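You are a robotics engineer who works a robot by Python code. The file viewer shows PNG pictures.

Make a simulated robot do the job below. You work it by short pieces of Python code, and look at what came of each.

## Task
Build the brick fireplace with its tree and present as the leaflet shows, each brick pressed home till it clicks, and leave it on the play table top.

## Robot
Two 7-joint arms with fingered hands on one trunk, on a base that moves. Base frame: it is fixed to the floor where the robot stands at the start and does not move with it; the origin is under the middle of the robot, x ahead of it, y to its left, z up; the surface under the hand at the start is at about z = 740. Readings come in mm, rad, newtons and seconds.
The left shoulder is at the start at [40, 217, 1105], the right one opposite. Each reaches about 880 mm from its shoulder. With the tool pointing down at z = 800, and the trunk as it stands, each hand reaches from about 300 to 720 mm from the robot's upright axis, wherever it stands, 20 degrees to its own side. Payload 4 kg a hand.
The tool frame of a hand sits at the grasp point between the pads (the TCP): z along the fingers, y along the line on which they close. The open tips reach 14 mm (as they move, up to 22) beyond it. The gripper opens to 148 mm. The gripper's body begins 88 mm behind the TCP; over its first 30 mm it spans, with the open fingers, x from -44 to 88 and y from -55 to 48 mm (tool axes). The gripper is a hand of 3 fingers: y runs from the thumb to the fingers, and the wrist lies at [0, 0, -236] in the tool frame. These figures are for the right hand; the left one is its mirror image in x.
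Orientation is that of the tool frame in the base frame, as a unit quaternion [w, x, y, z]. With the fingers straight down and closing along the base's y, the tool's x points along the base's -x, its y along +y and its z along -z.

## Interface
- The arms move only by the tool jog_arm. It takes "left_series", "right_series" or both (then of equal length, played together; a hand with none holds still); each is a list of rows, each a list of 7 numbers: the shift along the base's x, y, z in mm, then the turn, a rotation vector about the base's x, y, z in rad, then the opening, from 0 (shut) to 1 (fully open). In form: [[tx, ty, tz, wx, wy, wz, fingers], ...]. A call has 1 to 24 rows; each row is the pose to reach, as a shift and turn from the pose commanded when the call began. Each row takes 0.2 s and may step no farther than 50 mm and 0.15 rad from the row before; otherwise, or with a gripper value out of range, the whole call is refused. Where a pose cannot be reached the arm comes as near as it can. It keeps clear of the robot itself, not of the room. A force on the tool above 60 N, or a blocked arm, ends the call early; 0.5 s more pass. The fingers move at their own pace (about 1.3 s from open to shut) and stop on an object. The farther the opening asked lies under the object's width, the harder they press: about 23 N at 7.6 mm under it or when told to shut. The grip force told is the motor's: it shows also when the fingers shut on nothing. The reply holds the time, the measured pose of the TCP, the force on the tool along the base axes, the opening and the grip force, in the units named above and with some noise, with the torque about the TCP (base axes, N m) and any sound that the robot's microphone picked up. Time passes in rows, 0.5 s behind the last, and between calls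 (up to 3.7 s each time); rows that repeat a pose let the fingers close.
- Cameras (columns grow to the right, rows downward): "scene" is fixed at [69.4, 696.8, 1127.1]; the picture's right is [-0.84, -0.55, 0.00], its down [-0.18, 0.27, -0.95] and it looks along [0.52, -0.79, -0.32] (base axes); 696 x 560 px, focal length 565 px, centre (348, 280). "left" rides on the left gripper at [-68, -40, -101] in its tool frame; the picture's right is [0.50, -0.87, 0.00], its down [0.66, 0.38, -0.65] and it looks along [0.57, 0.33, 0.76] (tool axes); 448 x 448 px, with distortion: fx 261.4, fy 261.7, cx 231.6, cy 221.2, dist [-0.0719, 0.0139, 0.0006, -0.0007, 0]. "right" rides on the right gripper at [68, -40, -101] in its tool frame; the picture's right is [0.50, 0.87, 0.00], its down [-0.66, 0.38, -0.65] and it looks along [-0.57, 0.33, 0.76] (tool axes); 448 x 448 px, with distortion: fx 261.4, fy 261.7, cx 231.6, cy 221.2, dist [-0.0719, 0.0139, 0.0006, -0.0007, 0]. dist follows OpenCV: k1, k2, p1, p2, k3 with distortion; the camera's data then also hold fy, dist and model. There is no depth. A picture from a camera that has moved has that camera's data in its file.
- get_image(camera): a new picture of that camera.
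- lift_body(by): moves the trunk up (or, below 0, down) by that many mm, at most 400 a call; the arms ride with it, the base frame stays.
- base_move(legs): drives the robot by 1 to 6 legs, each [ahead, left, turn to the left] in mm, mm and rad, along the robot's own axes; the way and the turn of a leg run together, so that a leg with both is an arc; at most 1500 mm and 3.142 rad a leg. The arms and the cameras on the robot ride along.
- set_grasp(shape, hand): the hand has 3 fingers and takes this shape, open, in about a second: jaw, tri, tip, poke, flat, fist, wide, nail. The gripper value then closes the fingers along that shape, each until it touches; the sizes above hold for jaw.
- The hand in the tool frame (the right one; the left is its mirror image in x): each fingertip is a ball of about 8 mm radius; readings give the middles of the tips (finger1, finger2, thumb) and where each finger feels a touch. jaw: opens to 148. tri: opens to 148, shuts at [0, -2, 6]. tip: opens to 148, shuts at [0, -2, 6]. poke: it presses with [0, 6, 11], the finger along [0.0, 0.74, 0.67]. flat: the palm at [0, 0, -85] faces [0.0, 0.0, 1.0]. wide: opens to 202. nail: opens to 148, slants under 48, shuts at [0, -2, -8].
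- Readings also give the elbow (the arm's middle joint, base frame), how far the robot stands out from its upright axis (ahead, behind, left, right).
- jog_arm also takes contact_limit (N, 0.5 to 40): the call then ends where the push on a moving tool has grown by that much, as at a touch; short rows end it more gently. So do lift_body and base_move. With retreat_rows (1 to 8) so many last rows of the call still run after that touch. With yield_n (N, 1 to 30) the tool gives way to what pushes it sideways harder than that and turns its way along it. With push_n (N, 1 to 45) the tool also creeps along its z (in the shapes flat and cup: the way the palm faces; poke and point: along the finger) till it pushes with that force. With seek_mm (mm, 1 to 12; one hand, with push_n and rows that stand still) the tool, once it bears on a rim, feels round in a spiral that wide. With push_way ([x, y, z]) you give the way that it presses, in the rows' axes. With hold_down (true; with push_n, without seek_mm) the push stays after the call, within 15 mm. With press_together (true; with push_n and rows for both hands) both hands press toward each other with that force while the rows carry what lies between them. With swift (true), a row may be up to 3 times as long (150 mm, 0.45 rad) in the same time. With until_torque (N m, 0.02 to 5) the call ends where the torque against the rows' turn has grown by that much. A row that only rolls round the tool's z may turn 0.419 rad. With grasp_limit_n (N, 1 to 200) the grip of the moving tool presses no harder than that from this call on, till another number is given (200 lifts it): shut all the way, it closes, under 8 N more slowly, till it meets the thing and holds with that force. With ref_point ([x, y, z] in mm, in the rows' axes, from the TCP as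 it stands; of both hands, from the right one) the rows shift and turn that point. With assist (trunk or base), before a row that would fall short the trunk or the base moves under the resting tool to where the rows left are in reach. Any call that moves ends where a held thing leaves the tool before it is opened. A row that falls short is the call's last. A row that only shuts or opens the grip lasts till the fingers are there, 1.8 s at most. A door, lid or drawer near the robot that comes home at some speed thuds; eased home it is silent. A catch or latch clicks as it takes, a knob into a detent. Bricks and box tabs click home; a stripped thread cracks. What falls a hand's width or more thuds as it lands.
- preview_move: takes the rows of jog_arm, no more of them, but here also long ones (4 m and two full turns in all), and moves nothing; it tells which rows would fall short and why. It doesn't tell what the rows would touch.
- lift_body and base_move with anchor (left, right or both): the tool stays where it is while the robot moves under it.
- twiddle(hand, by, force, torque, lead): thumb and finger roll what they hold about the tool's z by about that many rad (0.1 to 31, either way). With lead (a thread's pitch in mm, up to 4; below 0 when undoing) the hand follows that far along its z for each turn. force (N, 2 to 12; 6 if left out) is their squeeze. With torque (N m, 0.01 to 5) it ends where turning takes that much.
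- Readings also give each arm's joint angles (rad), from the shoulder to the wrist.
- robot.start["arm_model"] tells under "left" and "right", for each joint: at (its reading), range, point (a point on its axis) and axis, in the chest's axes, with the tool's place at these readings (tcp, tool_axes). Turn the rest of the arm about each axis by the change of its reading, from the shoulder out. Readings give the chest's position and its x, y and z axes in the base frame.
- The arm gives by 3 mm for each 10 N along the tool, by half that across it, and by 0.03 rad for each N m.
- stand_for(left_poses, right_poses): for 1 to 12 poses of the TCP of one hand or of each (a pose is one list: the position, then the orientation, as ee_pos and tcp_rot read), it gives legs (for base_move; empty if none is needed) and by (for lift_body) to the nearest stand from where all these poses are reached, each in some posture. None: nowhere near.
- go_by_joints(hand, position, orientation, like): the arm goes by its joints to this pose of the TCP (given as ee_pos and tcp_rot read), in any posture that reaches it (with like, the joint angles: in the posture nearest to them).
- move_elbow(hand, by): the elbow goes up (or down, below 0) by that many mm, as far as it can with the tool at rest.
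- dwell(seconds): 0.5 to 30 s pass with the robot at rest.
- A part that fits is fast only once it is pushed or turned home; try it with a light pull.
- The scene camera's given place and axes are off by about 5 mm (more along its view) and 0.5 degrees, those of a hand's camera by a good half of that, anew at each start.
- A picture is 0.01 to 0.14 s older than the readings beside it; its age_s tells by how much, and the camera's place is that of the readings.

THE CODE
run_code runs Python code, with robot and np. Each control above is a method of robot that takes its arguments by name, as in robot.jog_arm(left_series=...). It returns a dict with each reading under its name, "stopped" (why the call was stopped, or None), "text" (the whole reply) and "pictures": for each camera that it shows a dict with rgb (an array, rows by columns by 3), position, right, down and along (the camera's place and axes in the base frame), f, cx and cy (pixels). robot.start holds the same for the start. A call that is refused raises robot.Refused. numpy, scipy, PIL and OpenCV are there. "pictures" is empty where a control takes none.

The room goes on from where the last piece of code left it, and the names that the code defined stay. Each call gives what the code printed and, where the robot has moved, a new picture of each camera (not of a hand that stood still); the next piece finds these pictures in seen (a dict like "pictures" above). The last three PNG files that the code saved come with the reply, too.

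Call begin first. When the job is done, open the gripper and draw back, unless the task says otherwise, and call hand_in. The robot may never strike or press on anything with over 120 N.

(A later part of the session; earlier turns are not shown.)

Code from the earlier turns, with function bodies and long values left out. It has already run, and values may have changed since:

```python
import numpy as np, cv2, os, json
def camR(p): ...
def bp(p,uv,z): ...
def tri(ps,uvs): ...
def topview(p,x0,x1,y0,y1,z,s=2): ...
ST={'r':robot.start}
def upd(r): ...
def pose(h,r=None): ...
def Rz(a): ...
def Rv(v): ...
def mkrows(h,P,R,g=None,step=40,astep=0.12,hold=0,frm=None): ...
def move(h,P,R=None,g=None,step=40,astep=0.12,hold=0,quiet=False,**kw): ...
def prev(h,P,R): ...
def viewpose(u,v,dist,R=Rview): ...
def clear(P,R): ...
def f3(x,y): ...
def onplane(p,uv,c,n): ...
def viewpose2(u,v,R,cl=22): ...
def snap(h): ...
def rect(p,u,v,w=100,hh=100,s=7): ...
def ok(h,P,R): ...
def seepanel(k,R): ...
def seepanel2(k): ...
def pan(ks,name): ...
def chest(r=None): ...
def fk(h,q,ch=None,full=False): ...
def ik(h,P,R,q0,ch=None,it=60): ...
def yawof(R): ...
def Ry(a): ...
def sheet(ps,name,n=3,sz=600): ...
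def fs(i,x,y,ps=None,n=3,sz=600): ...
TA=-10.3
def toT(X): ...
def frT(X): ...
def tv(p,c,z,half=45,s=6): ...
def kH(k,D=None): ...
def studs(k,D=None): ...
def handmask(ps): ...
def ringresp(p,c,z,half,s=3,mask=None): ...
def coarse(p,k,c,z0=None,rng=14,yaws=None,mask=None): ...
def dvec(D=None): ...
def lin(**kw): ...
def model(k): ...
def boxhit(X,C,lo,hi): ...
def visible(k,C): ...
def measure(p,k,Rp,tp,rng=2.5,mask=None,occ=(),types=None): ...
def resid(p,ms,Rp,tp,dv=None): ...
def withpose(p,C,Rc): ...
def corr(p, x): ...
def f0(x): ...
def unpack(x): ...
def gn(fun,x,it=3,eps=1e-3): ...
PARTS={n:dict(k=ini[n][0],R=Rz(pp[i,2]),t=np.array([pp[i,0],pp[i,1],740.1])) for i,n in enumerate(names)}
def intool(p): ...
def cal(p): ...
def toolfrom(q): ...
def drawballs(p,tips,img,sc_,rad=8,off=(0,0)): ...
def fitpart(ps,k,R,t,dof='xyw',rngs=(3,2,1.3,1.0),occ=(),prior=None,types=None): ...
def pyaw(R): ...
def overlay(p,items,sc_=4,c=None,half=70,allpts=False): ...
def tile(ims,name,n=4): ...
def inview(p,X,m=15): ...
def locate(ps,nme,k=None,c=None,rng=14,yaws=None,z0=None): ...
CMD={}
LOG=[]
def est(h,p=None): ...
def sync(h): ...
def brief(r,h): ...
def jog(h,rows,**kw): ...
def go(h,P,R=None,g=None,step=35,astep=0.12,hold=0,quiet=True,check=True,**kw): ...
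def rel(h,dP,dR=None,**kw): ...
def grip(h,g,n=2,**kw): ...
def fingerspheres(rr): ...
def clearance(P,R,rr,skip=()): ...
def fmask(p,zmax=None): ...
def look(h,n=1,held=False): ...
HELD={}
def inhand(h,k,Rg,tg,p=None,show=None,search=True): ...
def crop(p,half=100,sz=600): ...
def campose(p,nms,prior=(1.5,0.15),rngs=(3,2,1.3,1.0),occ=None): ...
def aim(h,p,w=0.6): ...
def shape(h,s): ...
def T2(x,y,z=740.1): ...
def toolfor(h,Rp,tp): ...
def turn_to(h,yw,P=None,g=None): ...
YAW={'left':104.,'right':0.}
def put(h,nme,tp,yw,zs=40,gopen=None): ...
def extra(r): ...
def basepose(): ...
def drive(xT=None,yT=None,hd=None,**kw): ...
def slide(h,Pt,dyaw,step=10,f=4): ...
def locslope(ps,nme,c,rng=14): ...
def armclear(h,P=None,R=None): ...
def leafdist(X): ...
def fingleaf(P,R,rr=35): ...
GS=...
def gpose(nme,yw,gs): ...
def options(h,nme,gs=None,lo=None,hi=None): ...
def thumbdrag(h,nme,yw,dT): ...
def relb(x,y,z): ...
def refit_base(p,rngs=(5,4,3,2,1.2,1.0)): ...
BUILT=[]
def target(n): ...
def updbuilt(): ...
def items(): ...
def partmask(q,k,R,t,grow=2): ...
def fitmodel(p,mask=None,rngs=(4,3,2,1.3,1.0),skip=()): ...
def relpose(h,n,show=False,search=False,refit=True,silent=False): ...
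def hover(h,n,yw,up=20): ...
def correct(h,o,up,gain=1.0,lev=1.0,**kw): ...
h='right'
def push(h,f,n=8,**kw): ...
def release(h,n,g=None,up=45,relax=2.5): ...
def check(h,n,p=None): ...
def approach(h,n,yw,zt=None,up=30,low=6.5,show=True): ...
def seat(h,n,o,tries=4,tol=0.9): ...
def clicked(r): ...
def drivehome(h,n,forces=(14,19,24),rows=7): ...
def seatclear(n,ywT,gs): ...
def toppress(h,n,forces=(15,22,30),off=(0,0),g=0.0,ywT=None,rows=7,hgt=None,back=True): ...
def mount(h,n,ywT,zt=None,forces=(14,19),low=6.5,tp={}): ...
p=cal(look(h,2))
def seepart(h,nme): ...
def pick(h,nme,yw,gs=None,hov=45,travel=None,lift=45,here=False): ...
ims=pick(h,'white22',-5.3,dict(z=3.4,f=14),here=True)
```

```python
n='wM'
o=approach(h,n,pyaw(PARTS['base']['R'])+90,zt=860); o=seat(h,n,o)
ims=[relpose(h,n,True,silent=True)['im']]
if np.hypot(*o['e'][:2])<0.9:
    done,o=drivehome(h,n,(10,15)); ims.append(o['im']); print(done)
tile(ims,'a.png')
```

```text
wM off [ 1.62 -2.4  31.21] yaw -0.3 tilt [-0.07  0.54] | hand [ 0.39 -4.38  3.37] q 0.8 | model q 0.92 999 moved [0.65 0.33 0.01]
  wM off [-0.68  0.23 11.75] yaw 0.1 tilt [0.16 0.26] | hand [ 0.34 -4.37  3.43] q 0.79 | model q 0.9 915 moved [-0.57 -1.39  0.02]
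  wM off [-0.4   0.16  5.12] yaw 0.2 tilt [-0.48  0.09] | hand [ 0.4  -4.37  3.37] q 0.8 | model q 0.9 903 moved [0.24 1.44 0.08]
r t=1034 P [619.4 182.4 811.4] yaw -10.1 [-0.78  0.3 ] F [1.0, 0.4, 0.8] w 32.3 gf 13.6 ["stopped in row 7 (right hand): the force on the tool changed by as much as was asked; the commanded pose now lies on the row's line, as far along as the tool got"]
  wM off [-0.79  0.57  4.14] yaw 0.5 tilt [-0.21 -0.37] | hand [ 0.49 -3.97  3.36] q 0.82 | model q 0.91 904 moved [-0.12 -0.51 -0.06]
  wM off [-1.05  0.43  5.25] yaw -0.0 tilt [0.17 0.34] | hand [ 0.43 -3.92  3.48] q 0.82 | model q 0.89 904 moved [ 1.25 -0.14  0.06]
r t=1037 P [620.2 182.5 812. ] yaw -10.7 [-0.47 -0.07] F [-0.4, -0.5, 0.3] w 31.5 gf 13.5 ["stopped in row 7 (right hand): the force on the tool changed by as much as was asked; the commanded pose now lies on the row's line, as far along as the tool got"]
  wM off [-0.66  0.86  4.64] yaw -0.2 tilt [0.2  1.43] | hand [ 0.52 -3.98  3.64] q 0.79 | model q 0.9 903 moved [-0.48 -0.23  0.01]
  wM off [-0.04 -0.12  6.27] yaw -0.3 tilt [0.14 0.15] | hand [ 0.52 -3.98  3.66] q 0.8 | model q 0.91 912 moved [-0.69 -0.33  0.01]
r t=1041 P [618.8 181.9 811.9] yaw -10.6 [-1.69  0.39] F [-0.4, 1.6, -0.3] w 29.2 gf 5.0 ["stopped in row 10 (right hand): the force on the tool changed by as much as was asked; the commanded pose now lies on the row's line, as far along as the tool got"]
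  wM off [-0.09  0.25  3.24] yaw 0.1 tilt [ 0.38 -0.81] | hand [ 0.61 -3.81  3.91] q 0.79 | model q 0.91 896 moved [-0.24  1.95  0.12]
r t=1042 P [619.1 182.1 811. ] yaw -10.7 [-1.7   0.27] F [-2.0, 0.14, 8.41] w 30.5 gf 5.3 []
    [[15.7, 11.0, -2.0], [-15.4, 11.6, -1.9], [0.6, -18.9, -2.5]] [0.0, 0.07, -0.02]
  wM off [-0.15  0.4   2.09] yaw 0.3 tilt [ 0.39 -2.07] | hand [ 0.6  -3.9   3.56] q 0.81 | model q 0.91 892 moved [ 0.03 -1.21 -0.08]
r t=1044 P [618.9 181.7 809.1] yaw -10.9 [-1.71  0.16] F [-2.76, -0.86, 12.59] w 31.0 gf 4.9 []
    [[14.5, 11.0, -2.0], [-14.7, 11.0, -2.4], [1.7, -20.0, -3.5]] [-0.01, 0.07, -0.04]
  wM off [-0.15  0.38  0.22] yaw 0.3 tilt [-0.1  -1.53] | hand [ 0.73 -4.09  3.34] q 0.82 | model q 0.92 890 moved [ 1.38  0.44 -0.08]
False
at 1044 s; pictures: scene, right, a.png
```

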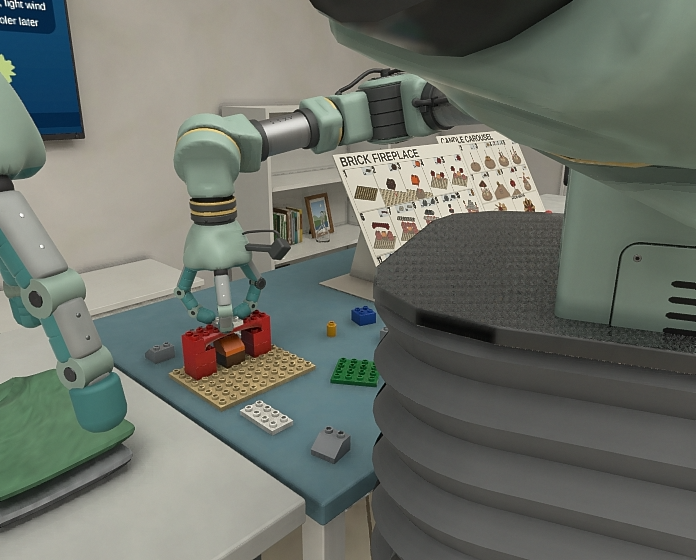

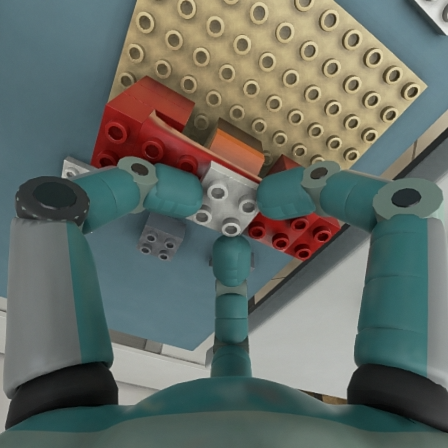

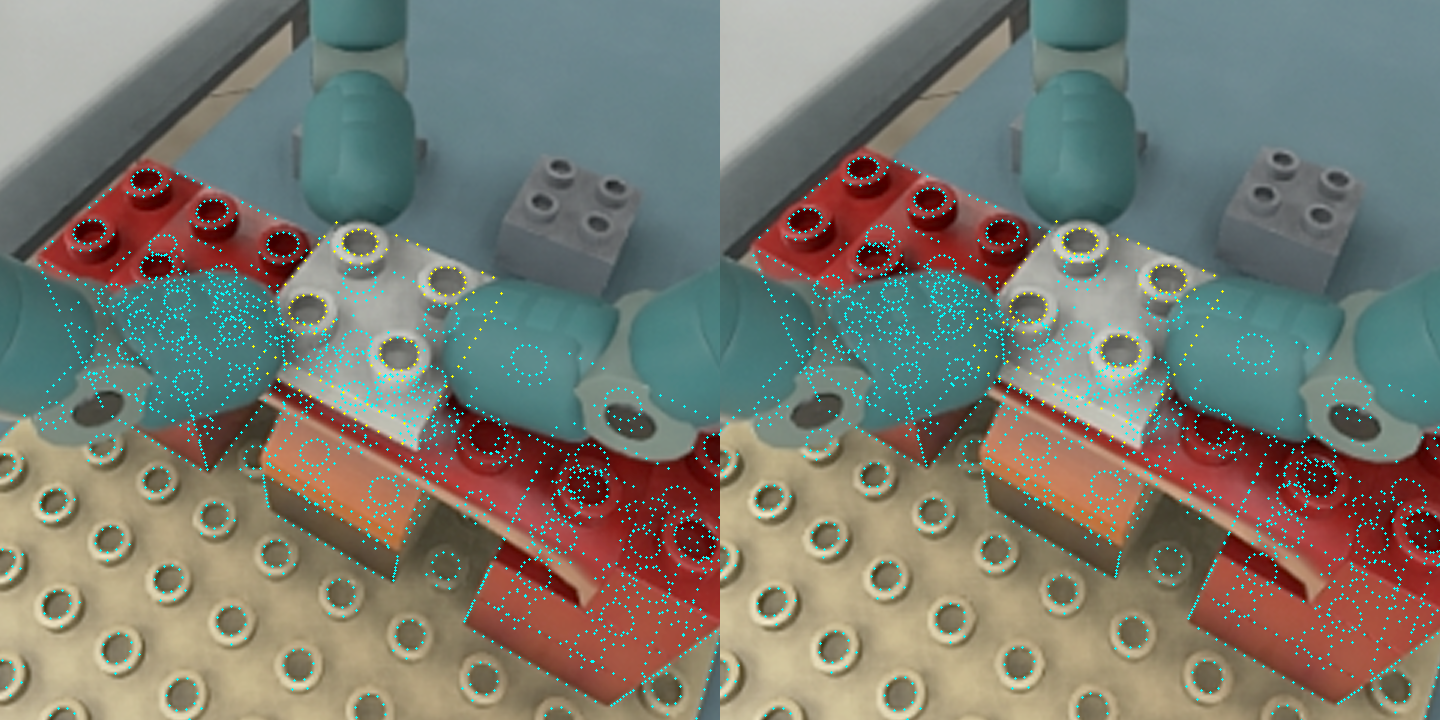

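```python
release(h,n,g=0.31,relax=2); ims=[check(h,n)]
got,im=toppress(h,n,forces=(15,20,28)); ims.append(im)
grip(h,0.5,3); ims.append(check(h,n)); tile(ims,'a.png',3)
```

```text
r t=1047 P [619.2 182.1 809.8] yaw -10.8 [-1.48  0.14] F [-0.28, -0.15, 0.76] w 47.8 gf 0.0 []
  check wM [0.54 0.92 0.08] yaw -1.6 tilt [0.55 0.8 ] q 0.24 [0.74 0.28 1.37 1.75 1.6  0.84] model q 0.14 moved [-0.84 -0.18 -0.26]
  model not seen well 0.14
r t=1065 P [616.  177.4 788.4] yaw -10.2 [-0.32  0.26] F [-0.6, 0.0, 2.05] w 0.0 gf 7.5 []
    [None, [-33.7, 13.2, -21.7], None] [0.0, -0.01, 0.02]
r t=1067 P [615.9 178.1 766.4] yaw -10.4 [-0.11  0.01] F [-0.89, -0.77, 6.73] w 0.0 gf 8.4 []
    [None, [-42.2, 17.9, -43.7], None] [-0.04, 0.0, 0.02]
r t=1068 P [616.  178.2 766.2] yaw -10.4 [-0.01 -0.11] F [-4.42, -2.64, 26.63] w 0.0 gf 7.8 []
    [None, [-41.9, 17.3, -42.8], None] [-0.09, 0.0, -0.01]
NO CLICK wM
  check wM [-0.48  0.38 -1.31] yaw 4.3 tilt [-1.82  0.32] q 0.15 [0.88 0.36 0.94 0.99 1.31 1.  ] model q 0.1 moved [0.43 0.08 0.12]
at 1072 s; pictures: scene, right, a.png
```

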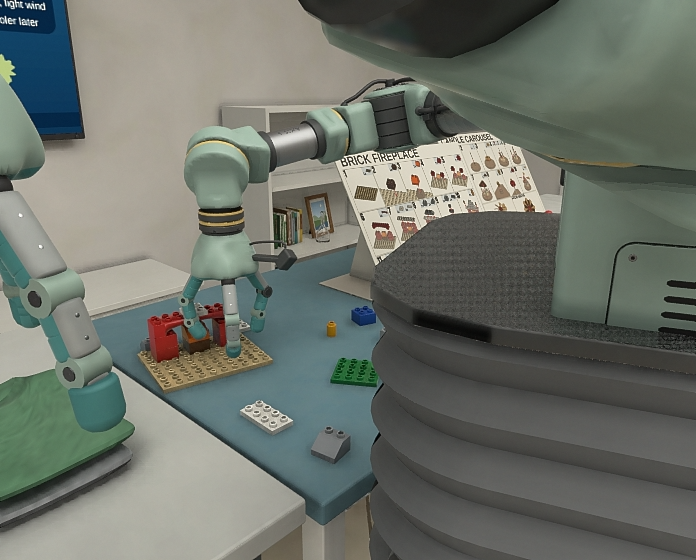

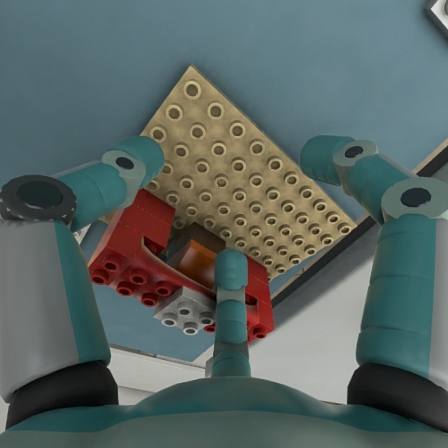

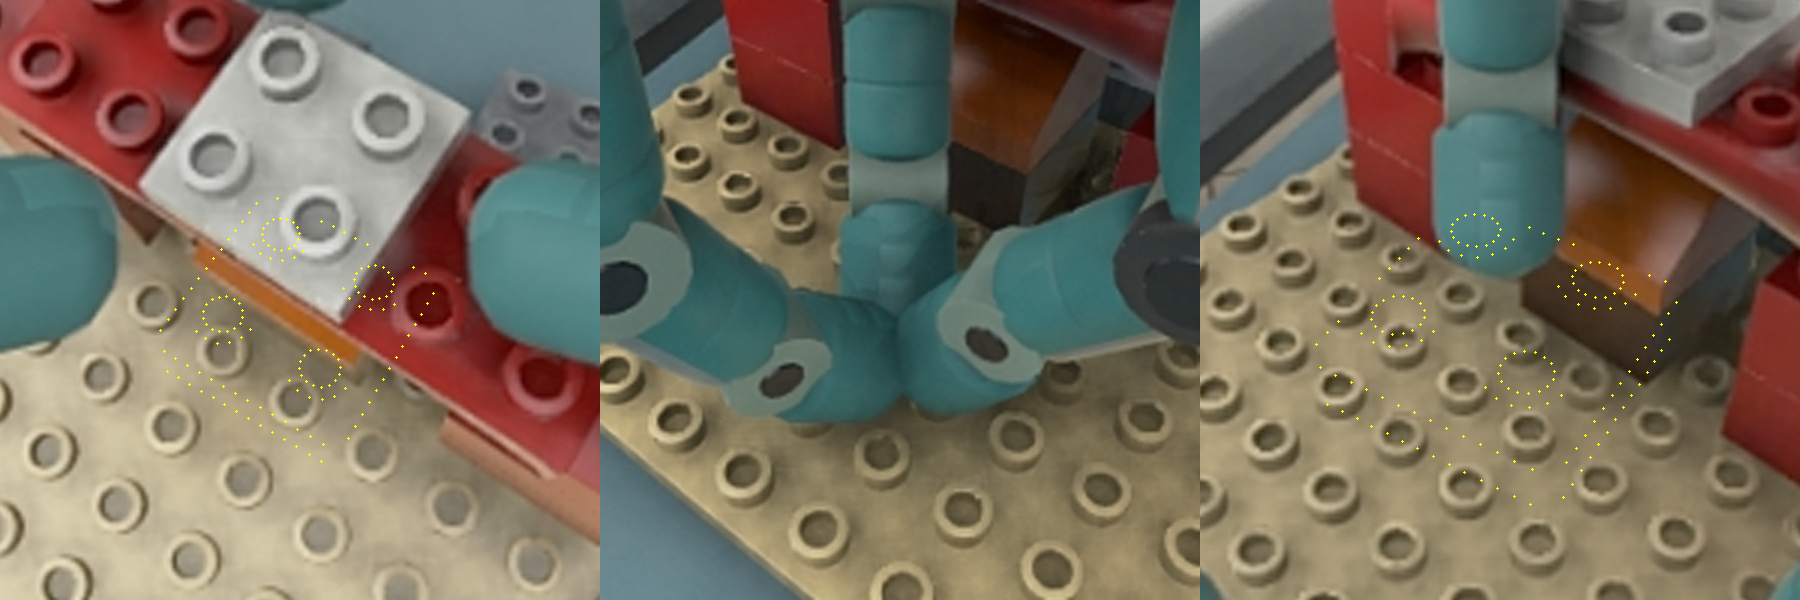

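```python
for l in LOG[-16:]:
    t=l[3].split('\n'); print(np.round(l[1],1),l[2],[x for x in t if x.startswith(('time_s','right_ee_pos','right_contact','right_mean','right_touch','heard','stopped','right_grip_w'))])
rel(h,frT([-15,-10,10]),step=5,contact_limit=2.5); rel(h,[0,0,70],step=10,contact_limit=2.5,quiet=False)
go(h,T2(570,270,900),g=1.0,hold=3)
p=cal(look(h,2)); s_=snap('scene')
tile([cv2.resize(p['rgb'][::-1,::-1],(900,900),interpolation=cv2.INTER_CUBIC),cv2.resize(s_['rgb'][240:440,110:310],(900,900),interpolation=cv2.INTER_CUBIC)],'a.png')
```

```text
[0. 0. 0. 0. 0. 0. 0.] {'push_n': 15} ['time_s: 1044.0', 'right_ee_pos: [618.9, 181.7, 809.1]', 'right_contact_force: [-3.3, -1.7, 14.3]', 'right_mean force: [-2.76, -0.86, 12.59]', 'right_grip_width: 31.0', 'right_touch: [[14.5, 11.0, -2.0], [-14.7, 11.0, -2.4], [1.7, -20.0, -3.5]]']
[0. 0. 2. 0. 0. 0. 0.] {} ['time_s: 1044.5', 'right_ee_pos: [618.8, 181.6, 809.1]', 'right_contact_force: [-1.0, -0.7, 11.6]', 'right_grip_width: 30.9', 'right_touch: [[14.9, 11.9, -2.1], [-14.8, 11.7, -1.9], [0.6, -20.4, -2.5]]']
[0.  0.  0.  0.  0.  0.  0.3] {} ['time_s: 1047.2', 'right_ee_pos: [619.2, 182.1, 809.8]', 'right_contact_force: [0.6, -0.7, 3.6]', 'right_mean force: [-0.28, -0.15, 0.76]', 'right_grip_width: 47.8', 'right_touch: [-, [-23.4, 15.9, -0.1], -]']
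[ 0.   0.  12.   0.   0.   0.   0.3] {} ['time_s: 1048.4', 'right_ee_pos: [617.1, 180.7, 814.5]', 'right_contact_force: [0.1, -0.1, -0.6]', 'right_grip_width: 48.2', 'right_touch: [-, [-23.3, 17.1, 1.1], -]']
[ 0.   0.  33.   0.   0.   0.   0.3] {} ['time_s: 1049.8', 'right_ee_pos: [619.7, 181.1, 846.2]', 'right_contact_force: [-0.1, -0.7, -2.0]', 'right_mean force: [0.09, -0.21, -0.99]', 'right_grip_width: 47.6', 'right_touch: [-, [-22.6, 16.0, 0.3], -]']
[0. 0. 0. 0. 0. 0. 0.] {'grasp_limit_n': 8} ['time_s: 1056.8', 'right_ee_pos: [619.6, 181.1, 846.5]', 'right_contact_force: [-0.9, 1.2, 0.4]', 'right_mean force: [-0.05, -0.04, -0.03]', 'right_grip_width: 0.0']
[-1.6 -4.1  0.   0.  -0.   0.   0. ] {} ['time_s: 1057.5', 'right_ee_pos: [617.5, 177.3, 848.5]', 'right_contact_force: [0.1, -0.3, 0.4]', 'right_grip_width: 0.0']
[  0.    0.  -11.9   0.   -0.   -0.    0. ] {'contact_limit': 4} ['time_s: 1058.7', 'right_ee_pos: [617.0, 176.2, 835.8]', 'right_contact_force: [0.1, 0.0, 0.4]', 'right_mean force: [0.26, 0.15, -0.07]', 'right_grip_width: 0.0']
[ 0.  0. -8.  0.  0.  0.  0.] {'contact_limit': 3} ['time_s: 1059.6', 'right_ee_pos: [617.0, 177.4, 828.1]', 'right_contact_force: [-0.7, 0.6, 0.3]', 'right_grip_width: 0.0']
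[  0.   0. -12.   0.   0.   0.   0.] {'contact_limit': 3} ['time_s: 1063.0', 'right_ee_pos: [615.7, 177.1, 816.1]', 'right_contact_force: [-0.5, 0.6, -0.9]', 'right_grip_width: 0.0']
[0. 0. 0. 0. 0. 0. 0.] {'push_n': 15} ['time_s: 1064.9', 'right_ee_pos: [616.0, 177.4, 788.4]', 'right_contact_force: [-1.1, -0.3, 0.6]', 'right_mean force: [-0.6, 0.0, 2.05]', 'right_grip_width: 0.0', 'right_touch: [-, [-33.7, 13.2, -21.7], -]']
[0. 0. 0. 0. 0. 0. 0.] {'push_n': 20} ['time_s: 1066.7', 'right_ee_pos: [615.9, 178.1, 766.4]', 'right_contact_force: [-3.0, -2.1, 21.0]', 'right_mean force: [-0.89, -0.77, 6.73]', 'right_grip_width: 0.0', 'right_touch: [-, [-42.2, 17.9, -43.7], -]']
[0. 0. 0. 0. 0. 0. 0.] {'push_n': 28} ['time_s: 1068.2', 'right_ee_pos: [616.0, 178.2, 766.2]', 'right_contact_force: [-4.0, -3.1, 28.3]', 'right_mean force: [-4.42, -2.64, 26.63]', 'right_grip_width: 0.0', 'right_touch: [-, [-41.9, 17.3, -42.8], -]']
[ 0.  0. 10.  0.  0.  0.  0.] {} ['time_s: 1069.2', 'right_ee_pos: [616.0, 178.2, 766.4]', 'right_contact_force: [-2.1, -0.2, 9.5]', 'right_grip_width: 0.0', 'right_touch: [-, [-41.2, 17.3, -43.2], -]']
[ 0.  0. 30.  0.  0.  0.  0.] {} ['time_s: 1070.3', 'right_ee_pos: [616.3, 175.8, 791.8]', 'right_contact_force: [0.2, 1.3, 0.5]', 'right_mean force: [-0.35, -0.12, 0.26]', 'right_grip_width: 0.0']
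[0.  0.  0.  0.  0.  0.  0.5] {} ['time_s: 1071.9', 'right_ee_pos: [616.0, 175.9, 791.6]', 'right_contact_force: [-0.5, 1.4, -0.3]', 'right_mean force: [-0.24, 0.09, 0.1]', 'right_grip_width: 74.1', 'right_touch: [-, [-61.4, 27.9, -17.4], -]']
r t=1077 P [599.6 168.8 871.4] yaw -10.2 [-0.21  0.25] F [0.4, -0.3, 0.3] w 73.7 gf 0.2 []
at 1078 s; pictures: scene, right, a.png
```

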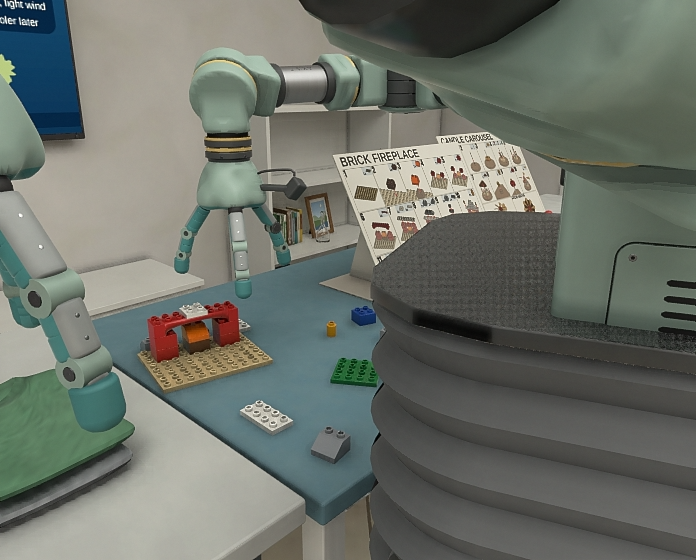

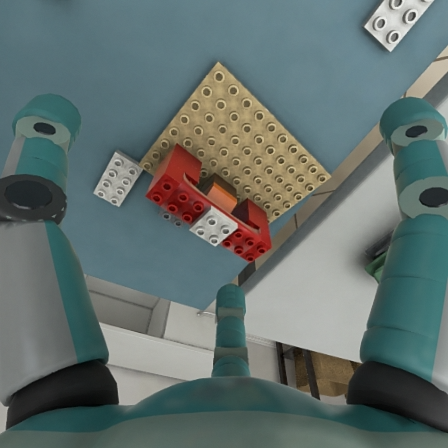

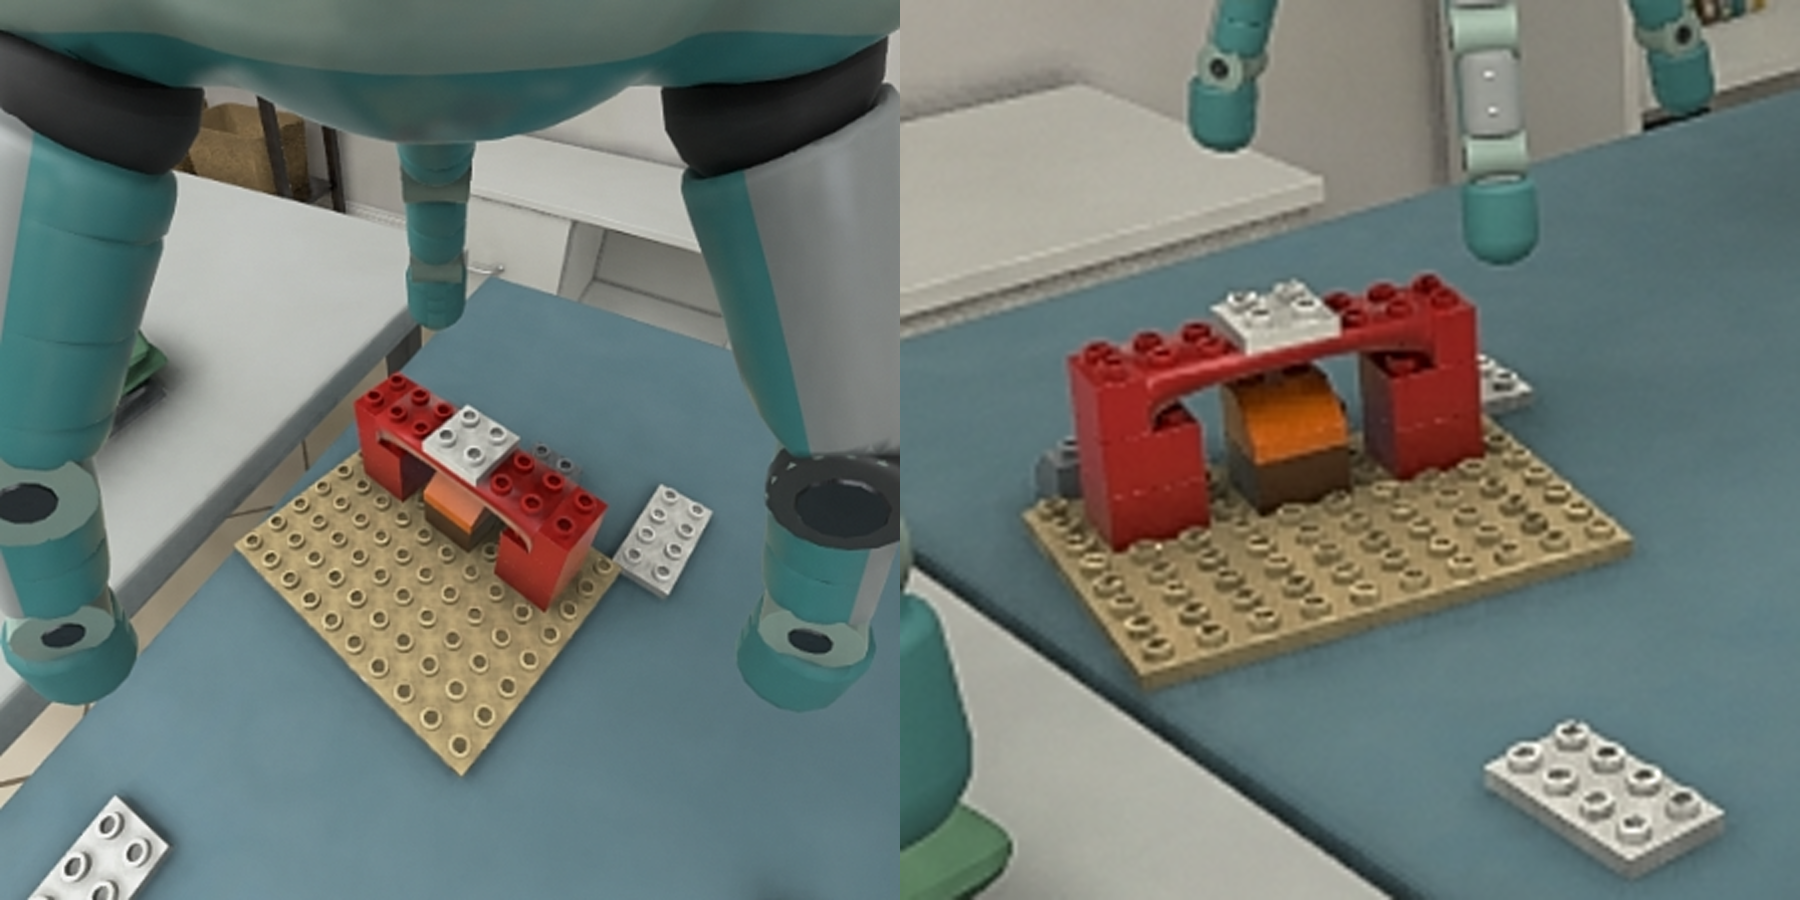

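```python
cs_=bp(p,[fs(0,235,546,sz=900,n=2),fs(0,461,773,sz=900,n=2),fs(0,623,562,sz=900,n=2)],746.4); print([toT(c) for c in cs_])
ex=cs_[1]-cs_[0]; yw=np.degrees(np.arctan2(ex[1],ex[0])); c=(cs_[0]+cs_[2])/2
PARTS['base'].update(R=Rz(yw),t=np.r_[c[:2],740.1]); updbuilt()
q,info=fitmodel(p,p['mask'],rngs=(5,4,3,2,1.3,1.0)); print(info,toT(PARTS['base']['t']),pyaw(PARTS['base']['R'])-TA)
ims=[overlay(q,items(),3,c=(235,165),half=130)]
p0=look(h,2)
for n_ in BUILT: check(h,n_,p0)
turn_to(h,TA+130,T2(660,270,900)); rel(h,[0,0,0],hold=3); p=cal(look(h,2))
i2=[locate([p],n_,rng=14,yaws=pyaw(PARTS[n_]['R'])+np.arange(-24,25,1.5)) for n_ in ('white24b','grayb','slope2')]
for n_ in ('white24b','grayb','slope2'): print(n_,toT(PARTS[n_]['t']))
ims.append(cv2.resize(p['rgb'][::-1,::-1],(780,780),interpolation=cv2.INTER_CUBIC))
tile(ims,'a.png')
```

```text
[array([571.62, 392.34, 746.4 ]), array([539.59, 237.81, 746.4 ]), array([667.46, 211.04, 746.4 ])]
{'x': array([-2.26,  0.21,  1.45, -0.2 , -0.01, -0.4 ]), 'n': 1496, 'q': 0.93, 'sd': array([0.07, 0.04, 0.12])} [617.28 301.46 740.1 ] -102.10813876537895
  check log [0.29 0.27 0.  ] yaw -0.1 tilt [ 0.68 -0.77] q 0.47 [2.7  1.25 3.   2.47 2.92 2.22] model q 0.93 moved [-0.    0.04  0.  ]
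  check fire [ 0.14 -2.44 -1.38] yaw -0.2 tilt [-0.05 -0.22] q 1.0 [1.51 0.69 2.35 2.23 2.91 1.68] model q 0.92 moved [-0.    0.03 -0.  ]
  check rL1 [-0.01  0.09 -0.  ] yaw -0.5 tilt [-0.41  0.39] q 0.7 [2.57 1.59 3.   2.53 2.87 1.39] model q 0.92 moved [-0.    0.04  0.  ]
  check rR1 [0.29 0.22 0.  ] yaw -0.3 tilt [ 0.07 -0.46] q 0.75 [2.61 0.8  3.   2.12 2.97 2.82] model q 0.92 moved [0.   0.04 0.  ]
  check rR2 [0.05 0.29 0.  ] yaw -0.5 tilt [ 0.15 -0.07] q 0.79 [2.6  0.76 3.   2.21 2.97 2.82] model q 0.9 moved [-0.    0.03 -0.  ]
  check rL2 [ 0.08  0.25 -0.  ] yaw -0.9 tilt [-0.26  0.23] q 0.8 [2.57 1.57 3.   2.48 2.85 1.28] model q 0.91 moved [-0.    0.04  0.01]
  check ARCH [-0.14  0.3  -0.3 ] yaw -0.0 tilt [0.55 0.13] q 0.86 [0.48 0.1  0.57 0.36 0.53 0.27] model q 0.78 moved [-0.04  0.    0.  ]
  check wM [-0.13  0.08  0.37] yaw 0.2 tilt [1.14 0.45] q 0.84 [1.28 0.33 1.4  0.96 0.99 0.72] model q 0.9 moved [ 0.07  0.07 -0.  ]
white24b [702.2  75.1 740.1] yaw 161.4 1 {'n': 248, 'inl': 174, 'med': 0.1, 'q': 0.67, 'sd': array([0.08, 0.07, 0.24])}
grayb [696.84 137.61 740.1 ] yaw -23.1 1 {'n': 169, 'inl': 53, 'med': 0.5, 'q': 0.26, 'sd': array([0.15, 0.17, 0.75])}
slope2 [720.33 212.21 740.1 ] yaw 64.0 1 {'n': 151, 'inl': 44, 'med': 0.51, 'q': 0.21, 'sd': array([0.19, 0.23, 1.05])}
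white24b [677.46 199.45 740.1 ]
grayb [661.   259.99 740.1 ]
slope2 [670.78 337.59 740.1 ]
at 1084 s; pictures: scene, right, a.png
```

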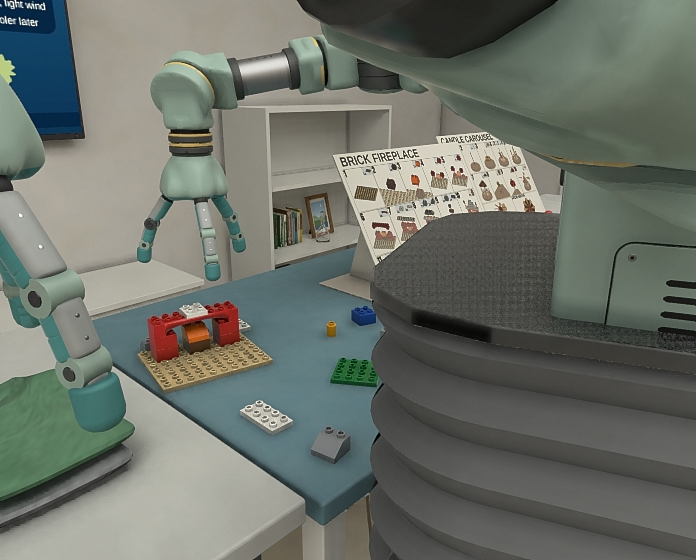

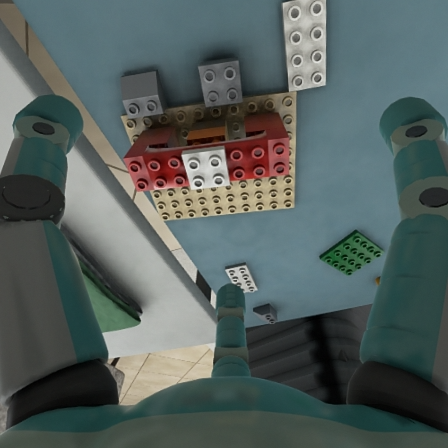

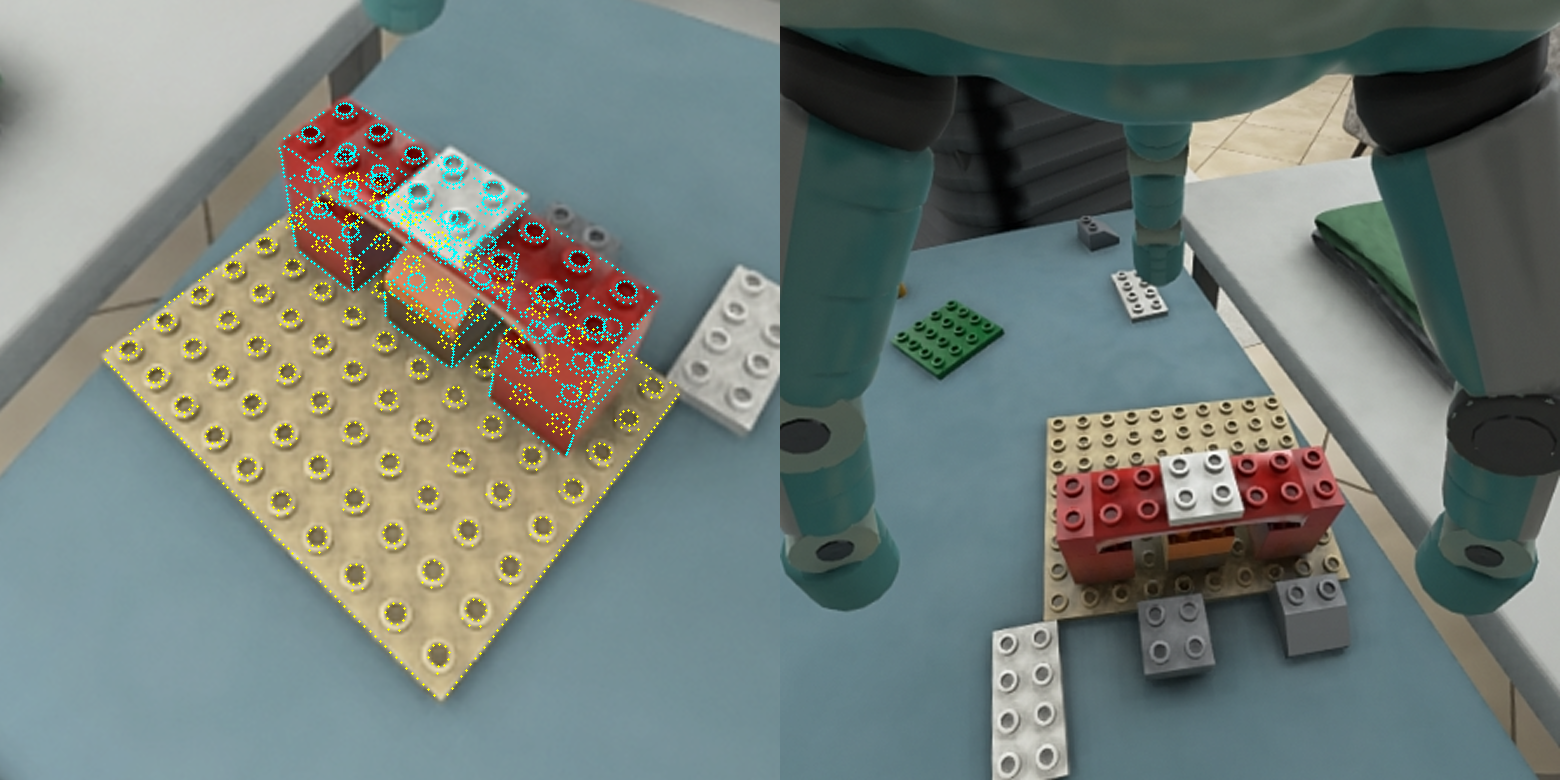

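```python
def touching(r,h): return r.get(h+'_touch') is not None and any(t is not None for t in r[h+'_touch'])
def relieve(h):
    for i in range(5):
        r=upd(robot.dwell(seconds=0.5)); f=r[h+'_mean force'][2]
        if f<1.5: break
        rel(h,[0,0,max(1.2,0.28*f)],hold=2)
    sync(h); return f
def release(h,n,g=None,up=45):
    relieve(h)
    w=ST['r'][h+'_grip_width']; r=grip(h,g or (w+13)/148,4); HELD.pop(h,None)
    if n is not None and n not in BUILT: BUILT.append(n)
    updbuilt()
    if touching(r,h): print('  touch after opening',r[h+'_touch'],r[h+'_contact_force'])
    r=rel(h,[0,0,7],step=1.5,hold=3)
    if touching(r,h): brief(r,h); raise RuntimeError('still touching after 7 mm: %s'%r[h+'_touch'])
    r=rel(h,[0,0,up-7],step=8,hold=3)
    if touching(r,h): brief(r,h); raise RuntimeError('touching after lift: %s'%r[h+'_touch'])
def seemodel(h,skip=()):
    p=look(h,2); q,info=fitmodel(cal(p),p['mask'],skip=skip)
    if info['q']<0.55: tile([overlay(q,items(),3,c=(231,190),half=130)],'a.png'); raise RuntimeError('model not seen %s'%info)
    return q
def toppress(h,n,forces=(15,22,30),off=(0,0),g=0.0,ywT=None,rows=7,hgt=None,back=True):
    k,Rt,tt=target(n); Rb=PARTS['base']['R']; R=CMD[h][1] if ywT is None else Ry(pyaw(Rb)+90+ywT); R=Ry(yawof(R))
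    def tgt(): return target(n)[2]+PARTS['base']['R']@[off[0],off[1],(kH(k)+4 if hgt is None else hgt)]+[0,0,15]
    P=tgt()
    if CMD[h][0][2]<P[2]+20: go(h,[*CMD[h][0][:2],P[2]+25],step=15)
    shape(h,'jaw'); grip(h,g,3,grasp_limit_n=8)
    go(h,[P[0],P[1],max(CMD[h][0][2],P[2]+20)],R); go(h,P+[0,0,16],R,step=12,hold=3,contact_limit=4)
    Pv=toolfrom(seemodel(h,[n]))[0]
    rel(h,tgt()+[0,0,6]-Pv,step=4,contact_limit=3)
    r=rel(h,[0,0,-12],step=0.8,contact_limit=3); got=clicked(r)
    if not r['stopped']: raise RuntimeError('no touch where the top should be')
    z0_=CMD[h][0][2]
    for f in forces:
        if got: break
        r=push(h,f,rows); got=clicked(r)
        if CMD[h][0][2]<z0_-8: raise RuntimeError('sank too far')
    im=crop(look(h))
    if back: rel(h,[0,0,14],step=3); rel(h,[0,0,30],step=12,hold=3); sync(h)
    print('CLICKED' if got else 'NO CLICK',n); return got,im
for n_,c in (('white24b',(693,195)),('grayb',(692,280)),('slope2',(706,345))):
    locate([p],n_,c=T2(*c)[:2],rng=8,yaws=pyaw(PARTS[n_]['R'])+np.arange(-24,25,1.5)); print(toT(PARTS[n_]['t']))
b=PARTS['base']; R=Ry(pyaw(b['R'])+90); P=target('rR2')[2]-R@[0,-2,18]
print(clearance(P,R,33,['rR2','base']),clearance(P,R,24,['rR2','base']),armclear(h,P,R))
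```

```text
white24b [717.39  69.98 740.1 ] yaw 161.4 1 {'n': 226, 'inl': 223, 'med': 0.1, 'q': 0.96, 'sd': array([0.07, 0.06, 0.18])}
[693.32 197.13 740.1 ]
grayb [734.52 156.26 740.1 ] yaw -22.5 1 {'n': 134, 'inl': 54, 'med': 0.22, 'q': 0.37, 'sd': array([0.17, 0.17, 0.9 ])}
[694.74 285.07 740.1 ]
slope2 [754.6  205.07 740.1 ] yaw 67.6 1 {'n': 137, 'inl': 124, 'med': 0.12, 'q': 0.77, 'sd': array([0.09, 0.11, 0.49])}
[705.77 336.69 740.1 ]
(5.7, 'ARCH') (-1.3, 'ARCH') (149, 10)
at 1084 s; pictures: none, as the robot has not moved
```

```python
turn_to(h,yawof(R),[P[0],P[1],880],g=0.38); go(h,P+[0,0,50],R,hold=3)
Pv=toolfrom(seemodel(h))[0]; b=PARTS['base']; P=target('rR2')[2]-R@[0,-2,18]
r=rel(h,P-Pv,step=8,hold=2,contact_limit=3); assert not r['stopped']
r=grip(h,0,7,grasp_limit_n=7); r=grip(h,0,3,grasp_limit_n=12); brief(r,h); print(r['right_touch'])
q=seemodel(h); b=PARTS['base']; Pv,Rv_=toolfrom(q)
Rn=Rz(-90+TA); tn=T2(540,272); dR=Rn@b['R'].T; Pn=tn+dR@(Pv-b['t'])
r=rel(h,Pn-Pv+[0,0,0.5],dR,step=5,astep=0.015,hold=2,contact_limit=8); brief(r,h)
b.update(R=Rn,t=tn); updbuilt()
p=look(h,2); q,info=fitmodel(cal(p),p['mask'],rngs=(6,5,4,3,2,1.3,1)); print(info,toT(b['t']))
tile([overlay(q,items(),3,c=(231,170),half=140)],'a.png')
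```

```text
r t=1095 P [673.3 132.6 782.8] yaw -22.5 [-0.16  0.38] F [0.3, -0.44, 0.15] w 35.3 gf 12.0 []
[[16.1, 12.1, 4.8], [-15.8, 11.5, 5.1], [0.1, -17.7, 5.4]]
r t=1098 P [602.4 120.1 785.7] yaw -10.8 [0.15 0.33] F [0.15, -0.04, -0.09] w 34.2 gf 11.7 []
{'x': array([-0.89, -0.88,  2.06, -0.93, -0.15,  0.55]), 'n': 799, 'q': 0.87, 'sd': array([0.03, 0.04, 0.07])} [539.33 270.82 740.1 ]
at 1098 s; pictures: scene, right, a.png
```

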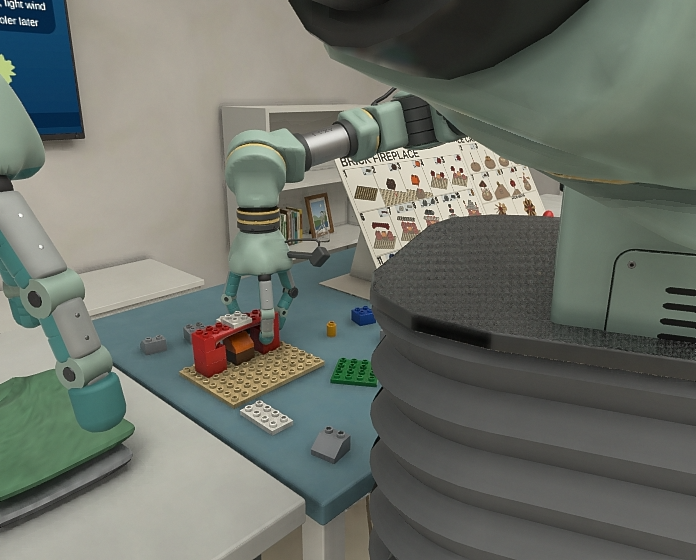

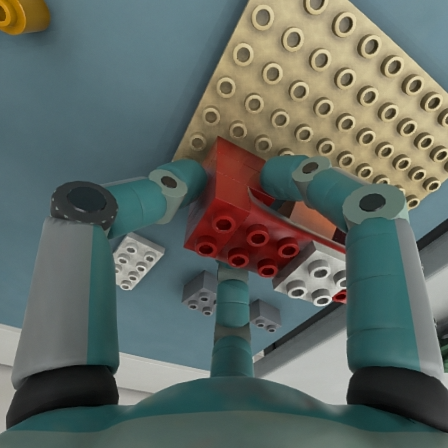

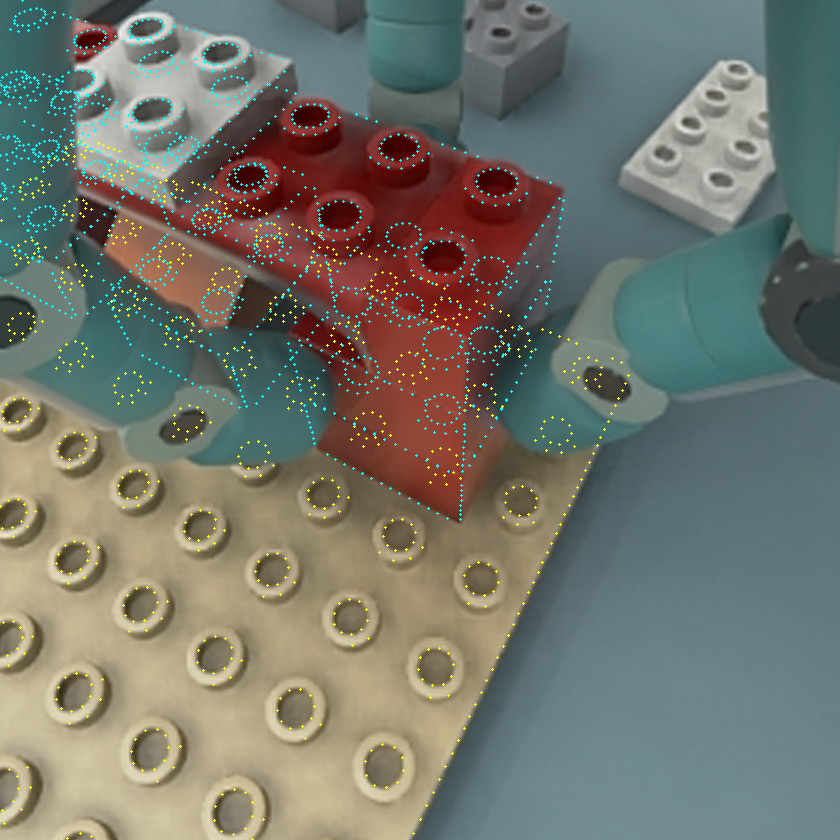

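```python
r=rel(h,[0,0,-4],step=0.8,contact_limit=2)
release(h,None,g=0.40,up=70); q=seemodel(h); print(toT(PARTS['base']['t']))
got,im=toppress(h,'wM',forces=(15,20,28),ywT=0); ims=[im]
grip(h,0.5,3); ims.append(check(h,'wM')); tile(ims,'a.png',3)
```

```text
r t=1100 P [603.2 119.8 783.6] yaw -10.7 [0.27 0.43] F [-0.8, -0.2, -0.5] w 34.0 gf 11.6 ["stopped in row 5 (right hand): the force on the tool changed by as much as was asked; the commanded pose now lies on the row's line, as far along as the tool got"]
[538.77 271.56 740.1 ]
r t=1115 P [613.3 164.9 831.3] yaw -9.6 [-0.24 -0.09] F [0.7, 0.7, 0.8] w 0.1 gf 7.9 ["stopped in row 10 (right hand): the force on the tool changed by as much as was asked; the commanded pose now lies on the row's line, as far along as the tool got"]
r t=1116 P [613.8 164.3 829.2] yaw -9.8 [-0.5  -0.42] F [-0.55, -2.38, 13.2] w 0.1 gf 8.5 ['heard: click']
    [None, None, [-1.5, -2.0, 11.2]] [-0.08, -0.03, -0.04]
CLICKED wM
  check wM [ 0.19 -0.29  0.76] yaw -0.0 tilt [-0.22 -0.01] q 0.89 [0.44 0.18 0.86 0.88 0.84 0.42] model q 0.87 moved [-0.09  0.29 -0.13]
at 1121 s; pictures: scene, right, a.png
```

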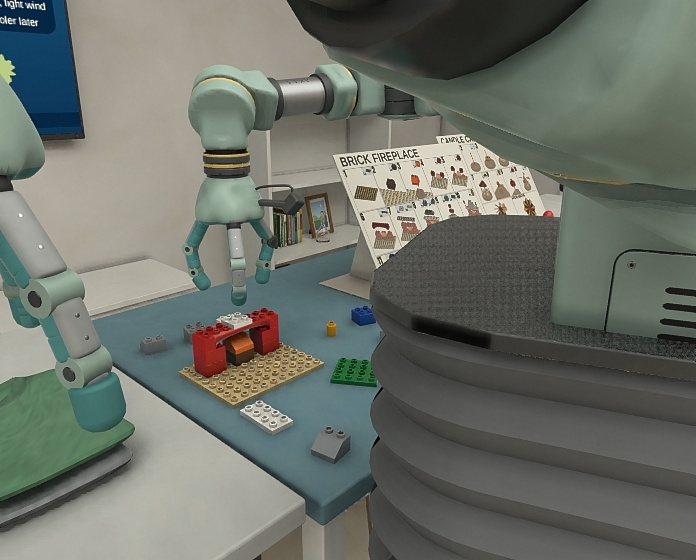

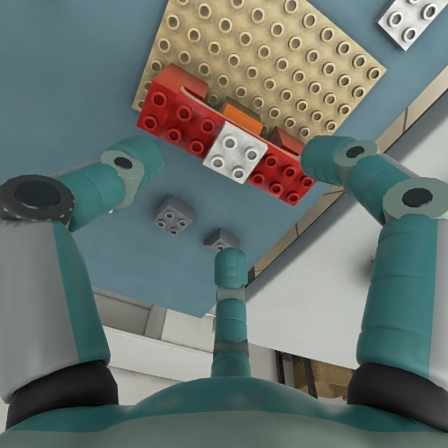

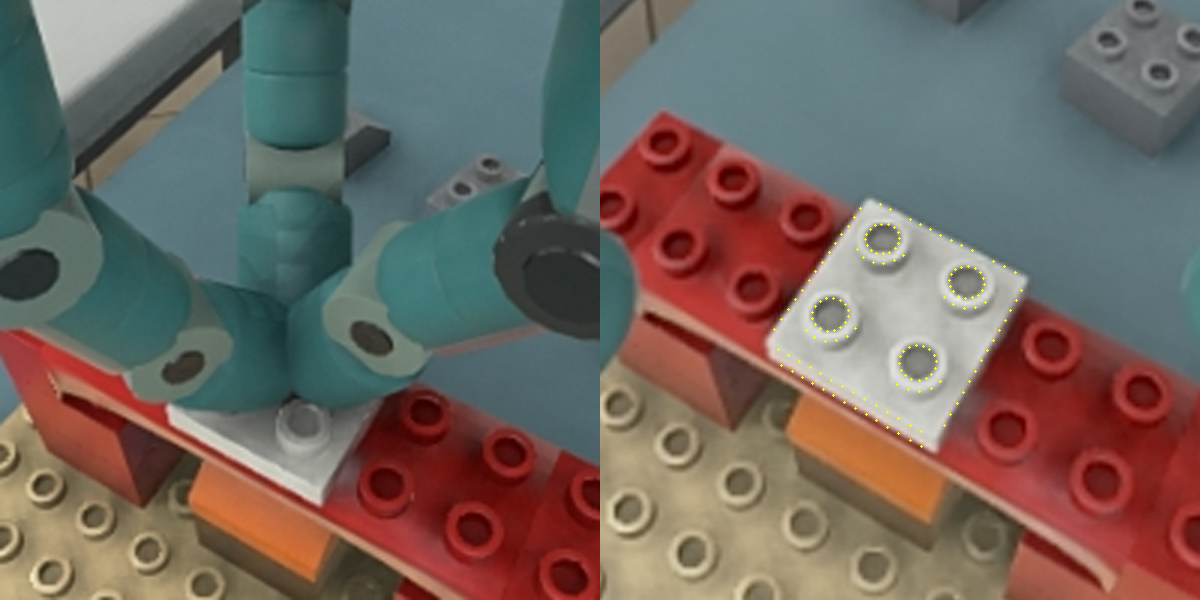

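```python
go(h,[*CMD[h][0][:2],890]); turn_to(h,71.4,T2(690,230,890),g=0.9); rel(h,[0,0,0],hold=3); p=cal(look(h,2))
i2=[locate([p],n_,rng=9,yaws=pyaw(PARTS[n_]['R'])+np.arange(-12,13,1.5)) for n_ in ('white24b','grayb','slope2')]
options(h,'white24b')
ims=pick(h,'white24b',71.4,dict(z=2.2,f=18),travel=860)
tile(ims,'a.png'); tile([i for i in i2 if i is not None],'b.png')
```

```text
white24b [716.41  69.09 740.1 ] yaw 161.0 1 {'n': 230, 'inl': 226, 'med': 0.15, 'q': 0.97, 'sd': array([0.07, 0.06, 0.19])}
grayb [733.68 155.46 740.1 ] yaw -22.5 1 {'n': 168, 'inl': 65, 'med': 0.13, 'q': 0.35, 'sd': array([0.2 , 0.18, 1.08])}
slope2 [753.87 204.19 740.1 ] yaw 67.9 1 {'n': 136, 'inl': 125, 'med': 0.11, 'q': 0.78, 'sd': array([0.13, 0.17, 0.68])}
  yaw 71.0 (rel 59) (22.6, 'grayb') leaf 200 (130, 9)
  yaw 251.0 (rel 239) (22.5, 'grayb') leaf 206 (141, 9)
  at grasp [ 1.46 -1.06  0.06]
  at grasp [-0.21 -1.37 -0.06]
white24b w 30.9 gf 17.8 [[21.5, 12.5, -7.7], [-21.9, 12.2, -8.2], [0.0, -22.2, -8.7]] [[15.5, 13.1, 0.7], [-15.7, 13.1, 0.4], [2.3, -17.1, -2.5]]
in hand p24 t [-0.14 15.29  2.35] yaw 90.1 tilt [ 0.68 -0.66] {'n': 229, 'inl': 216, 'med': 0.12, 'q': 0.87, 'sd': array([0.23, 0.19, 0.32, 0.34, 0.37, 0.23])}
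at 1141 s; pictures: scene, right, a.png, b.png
```

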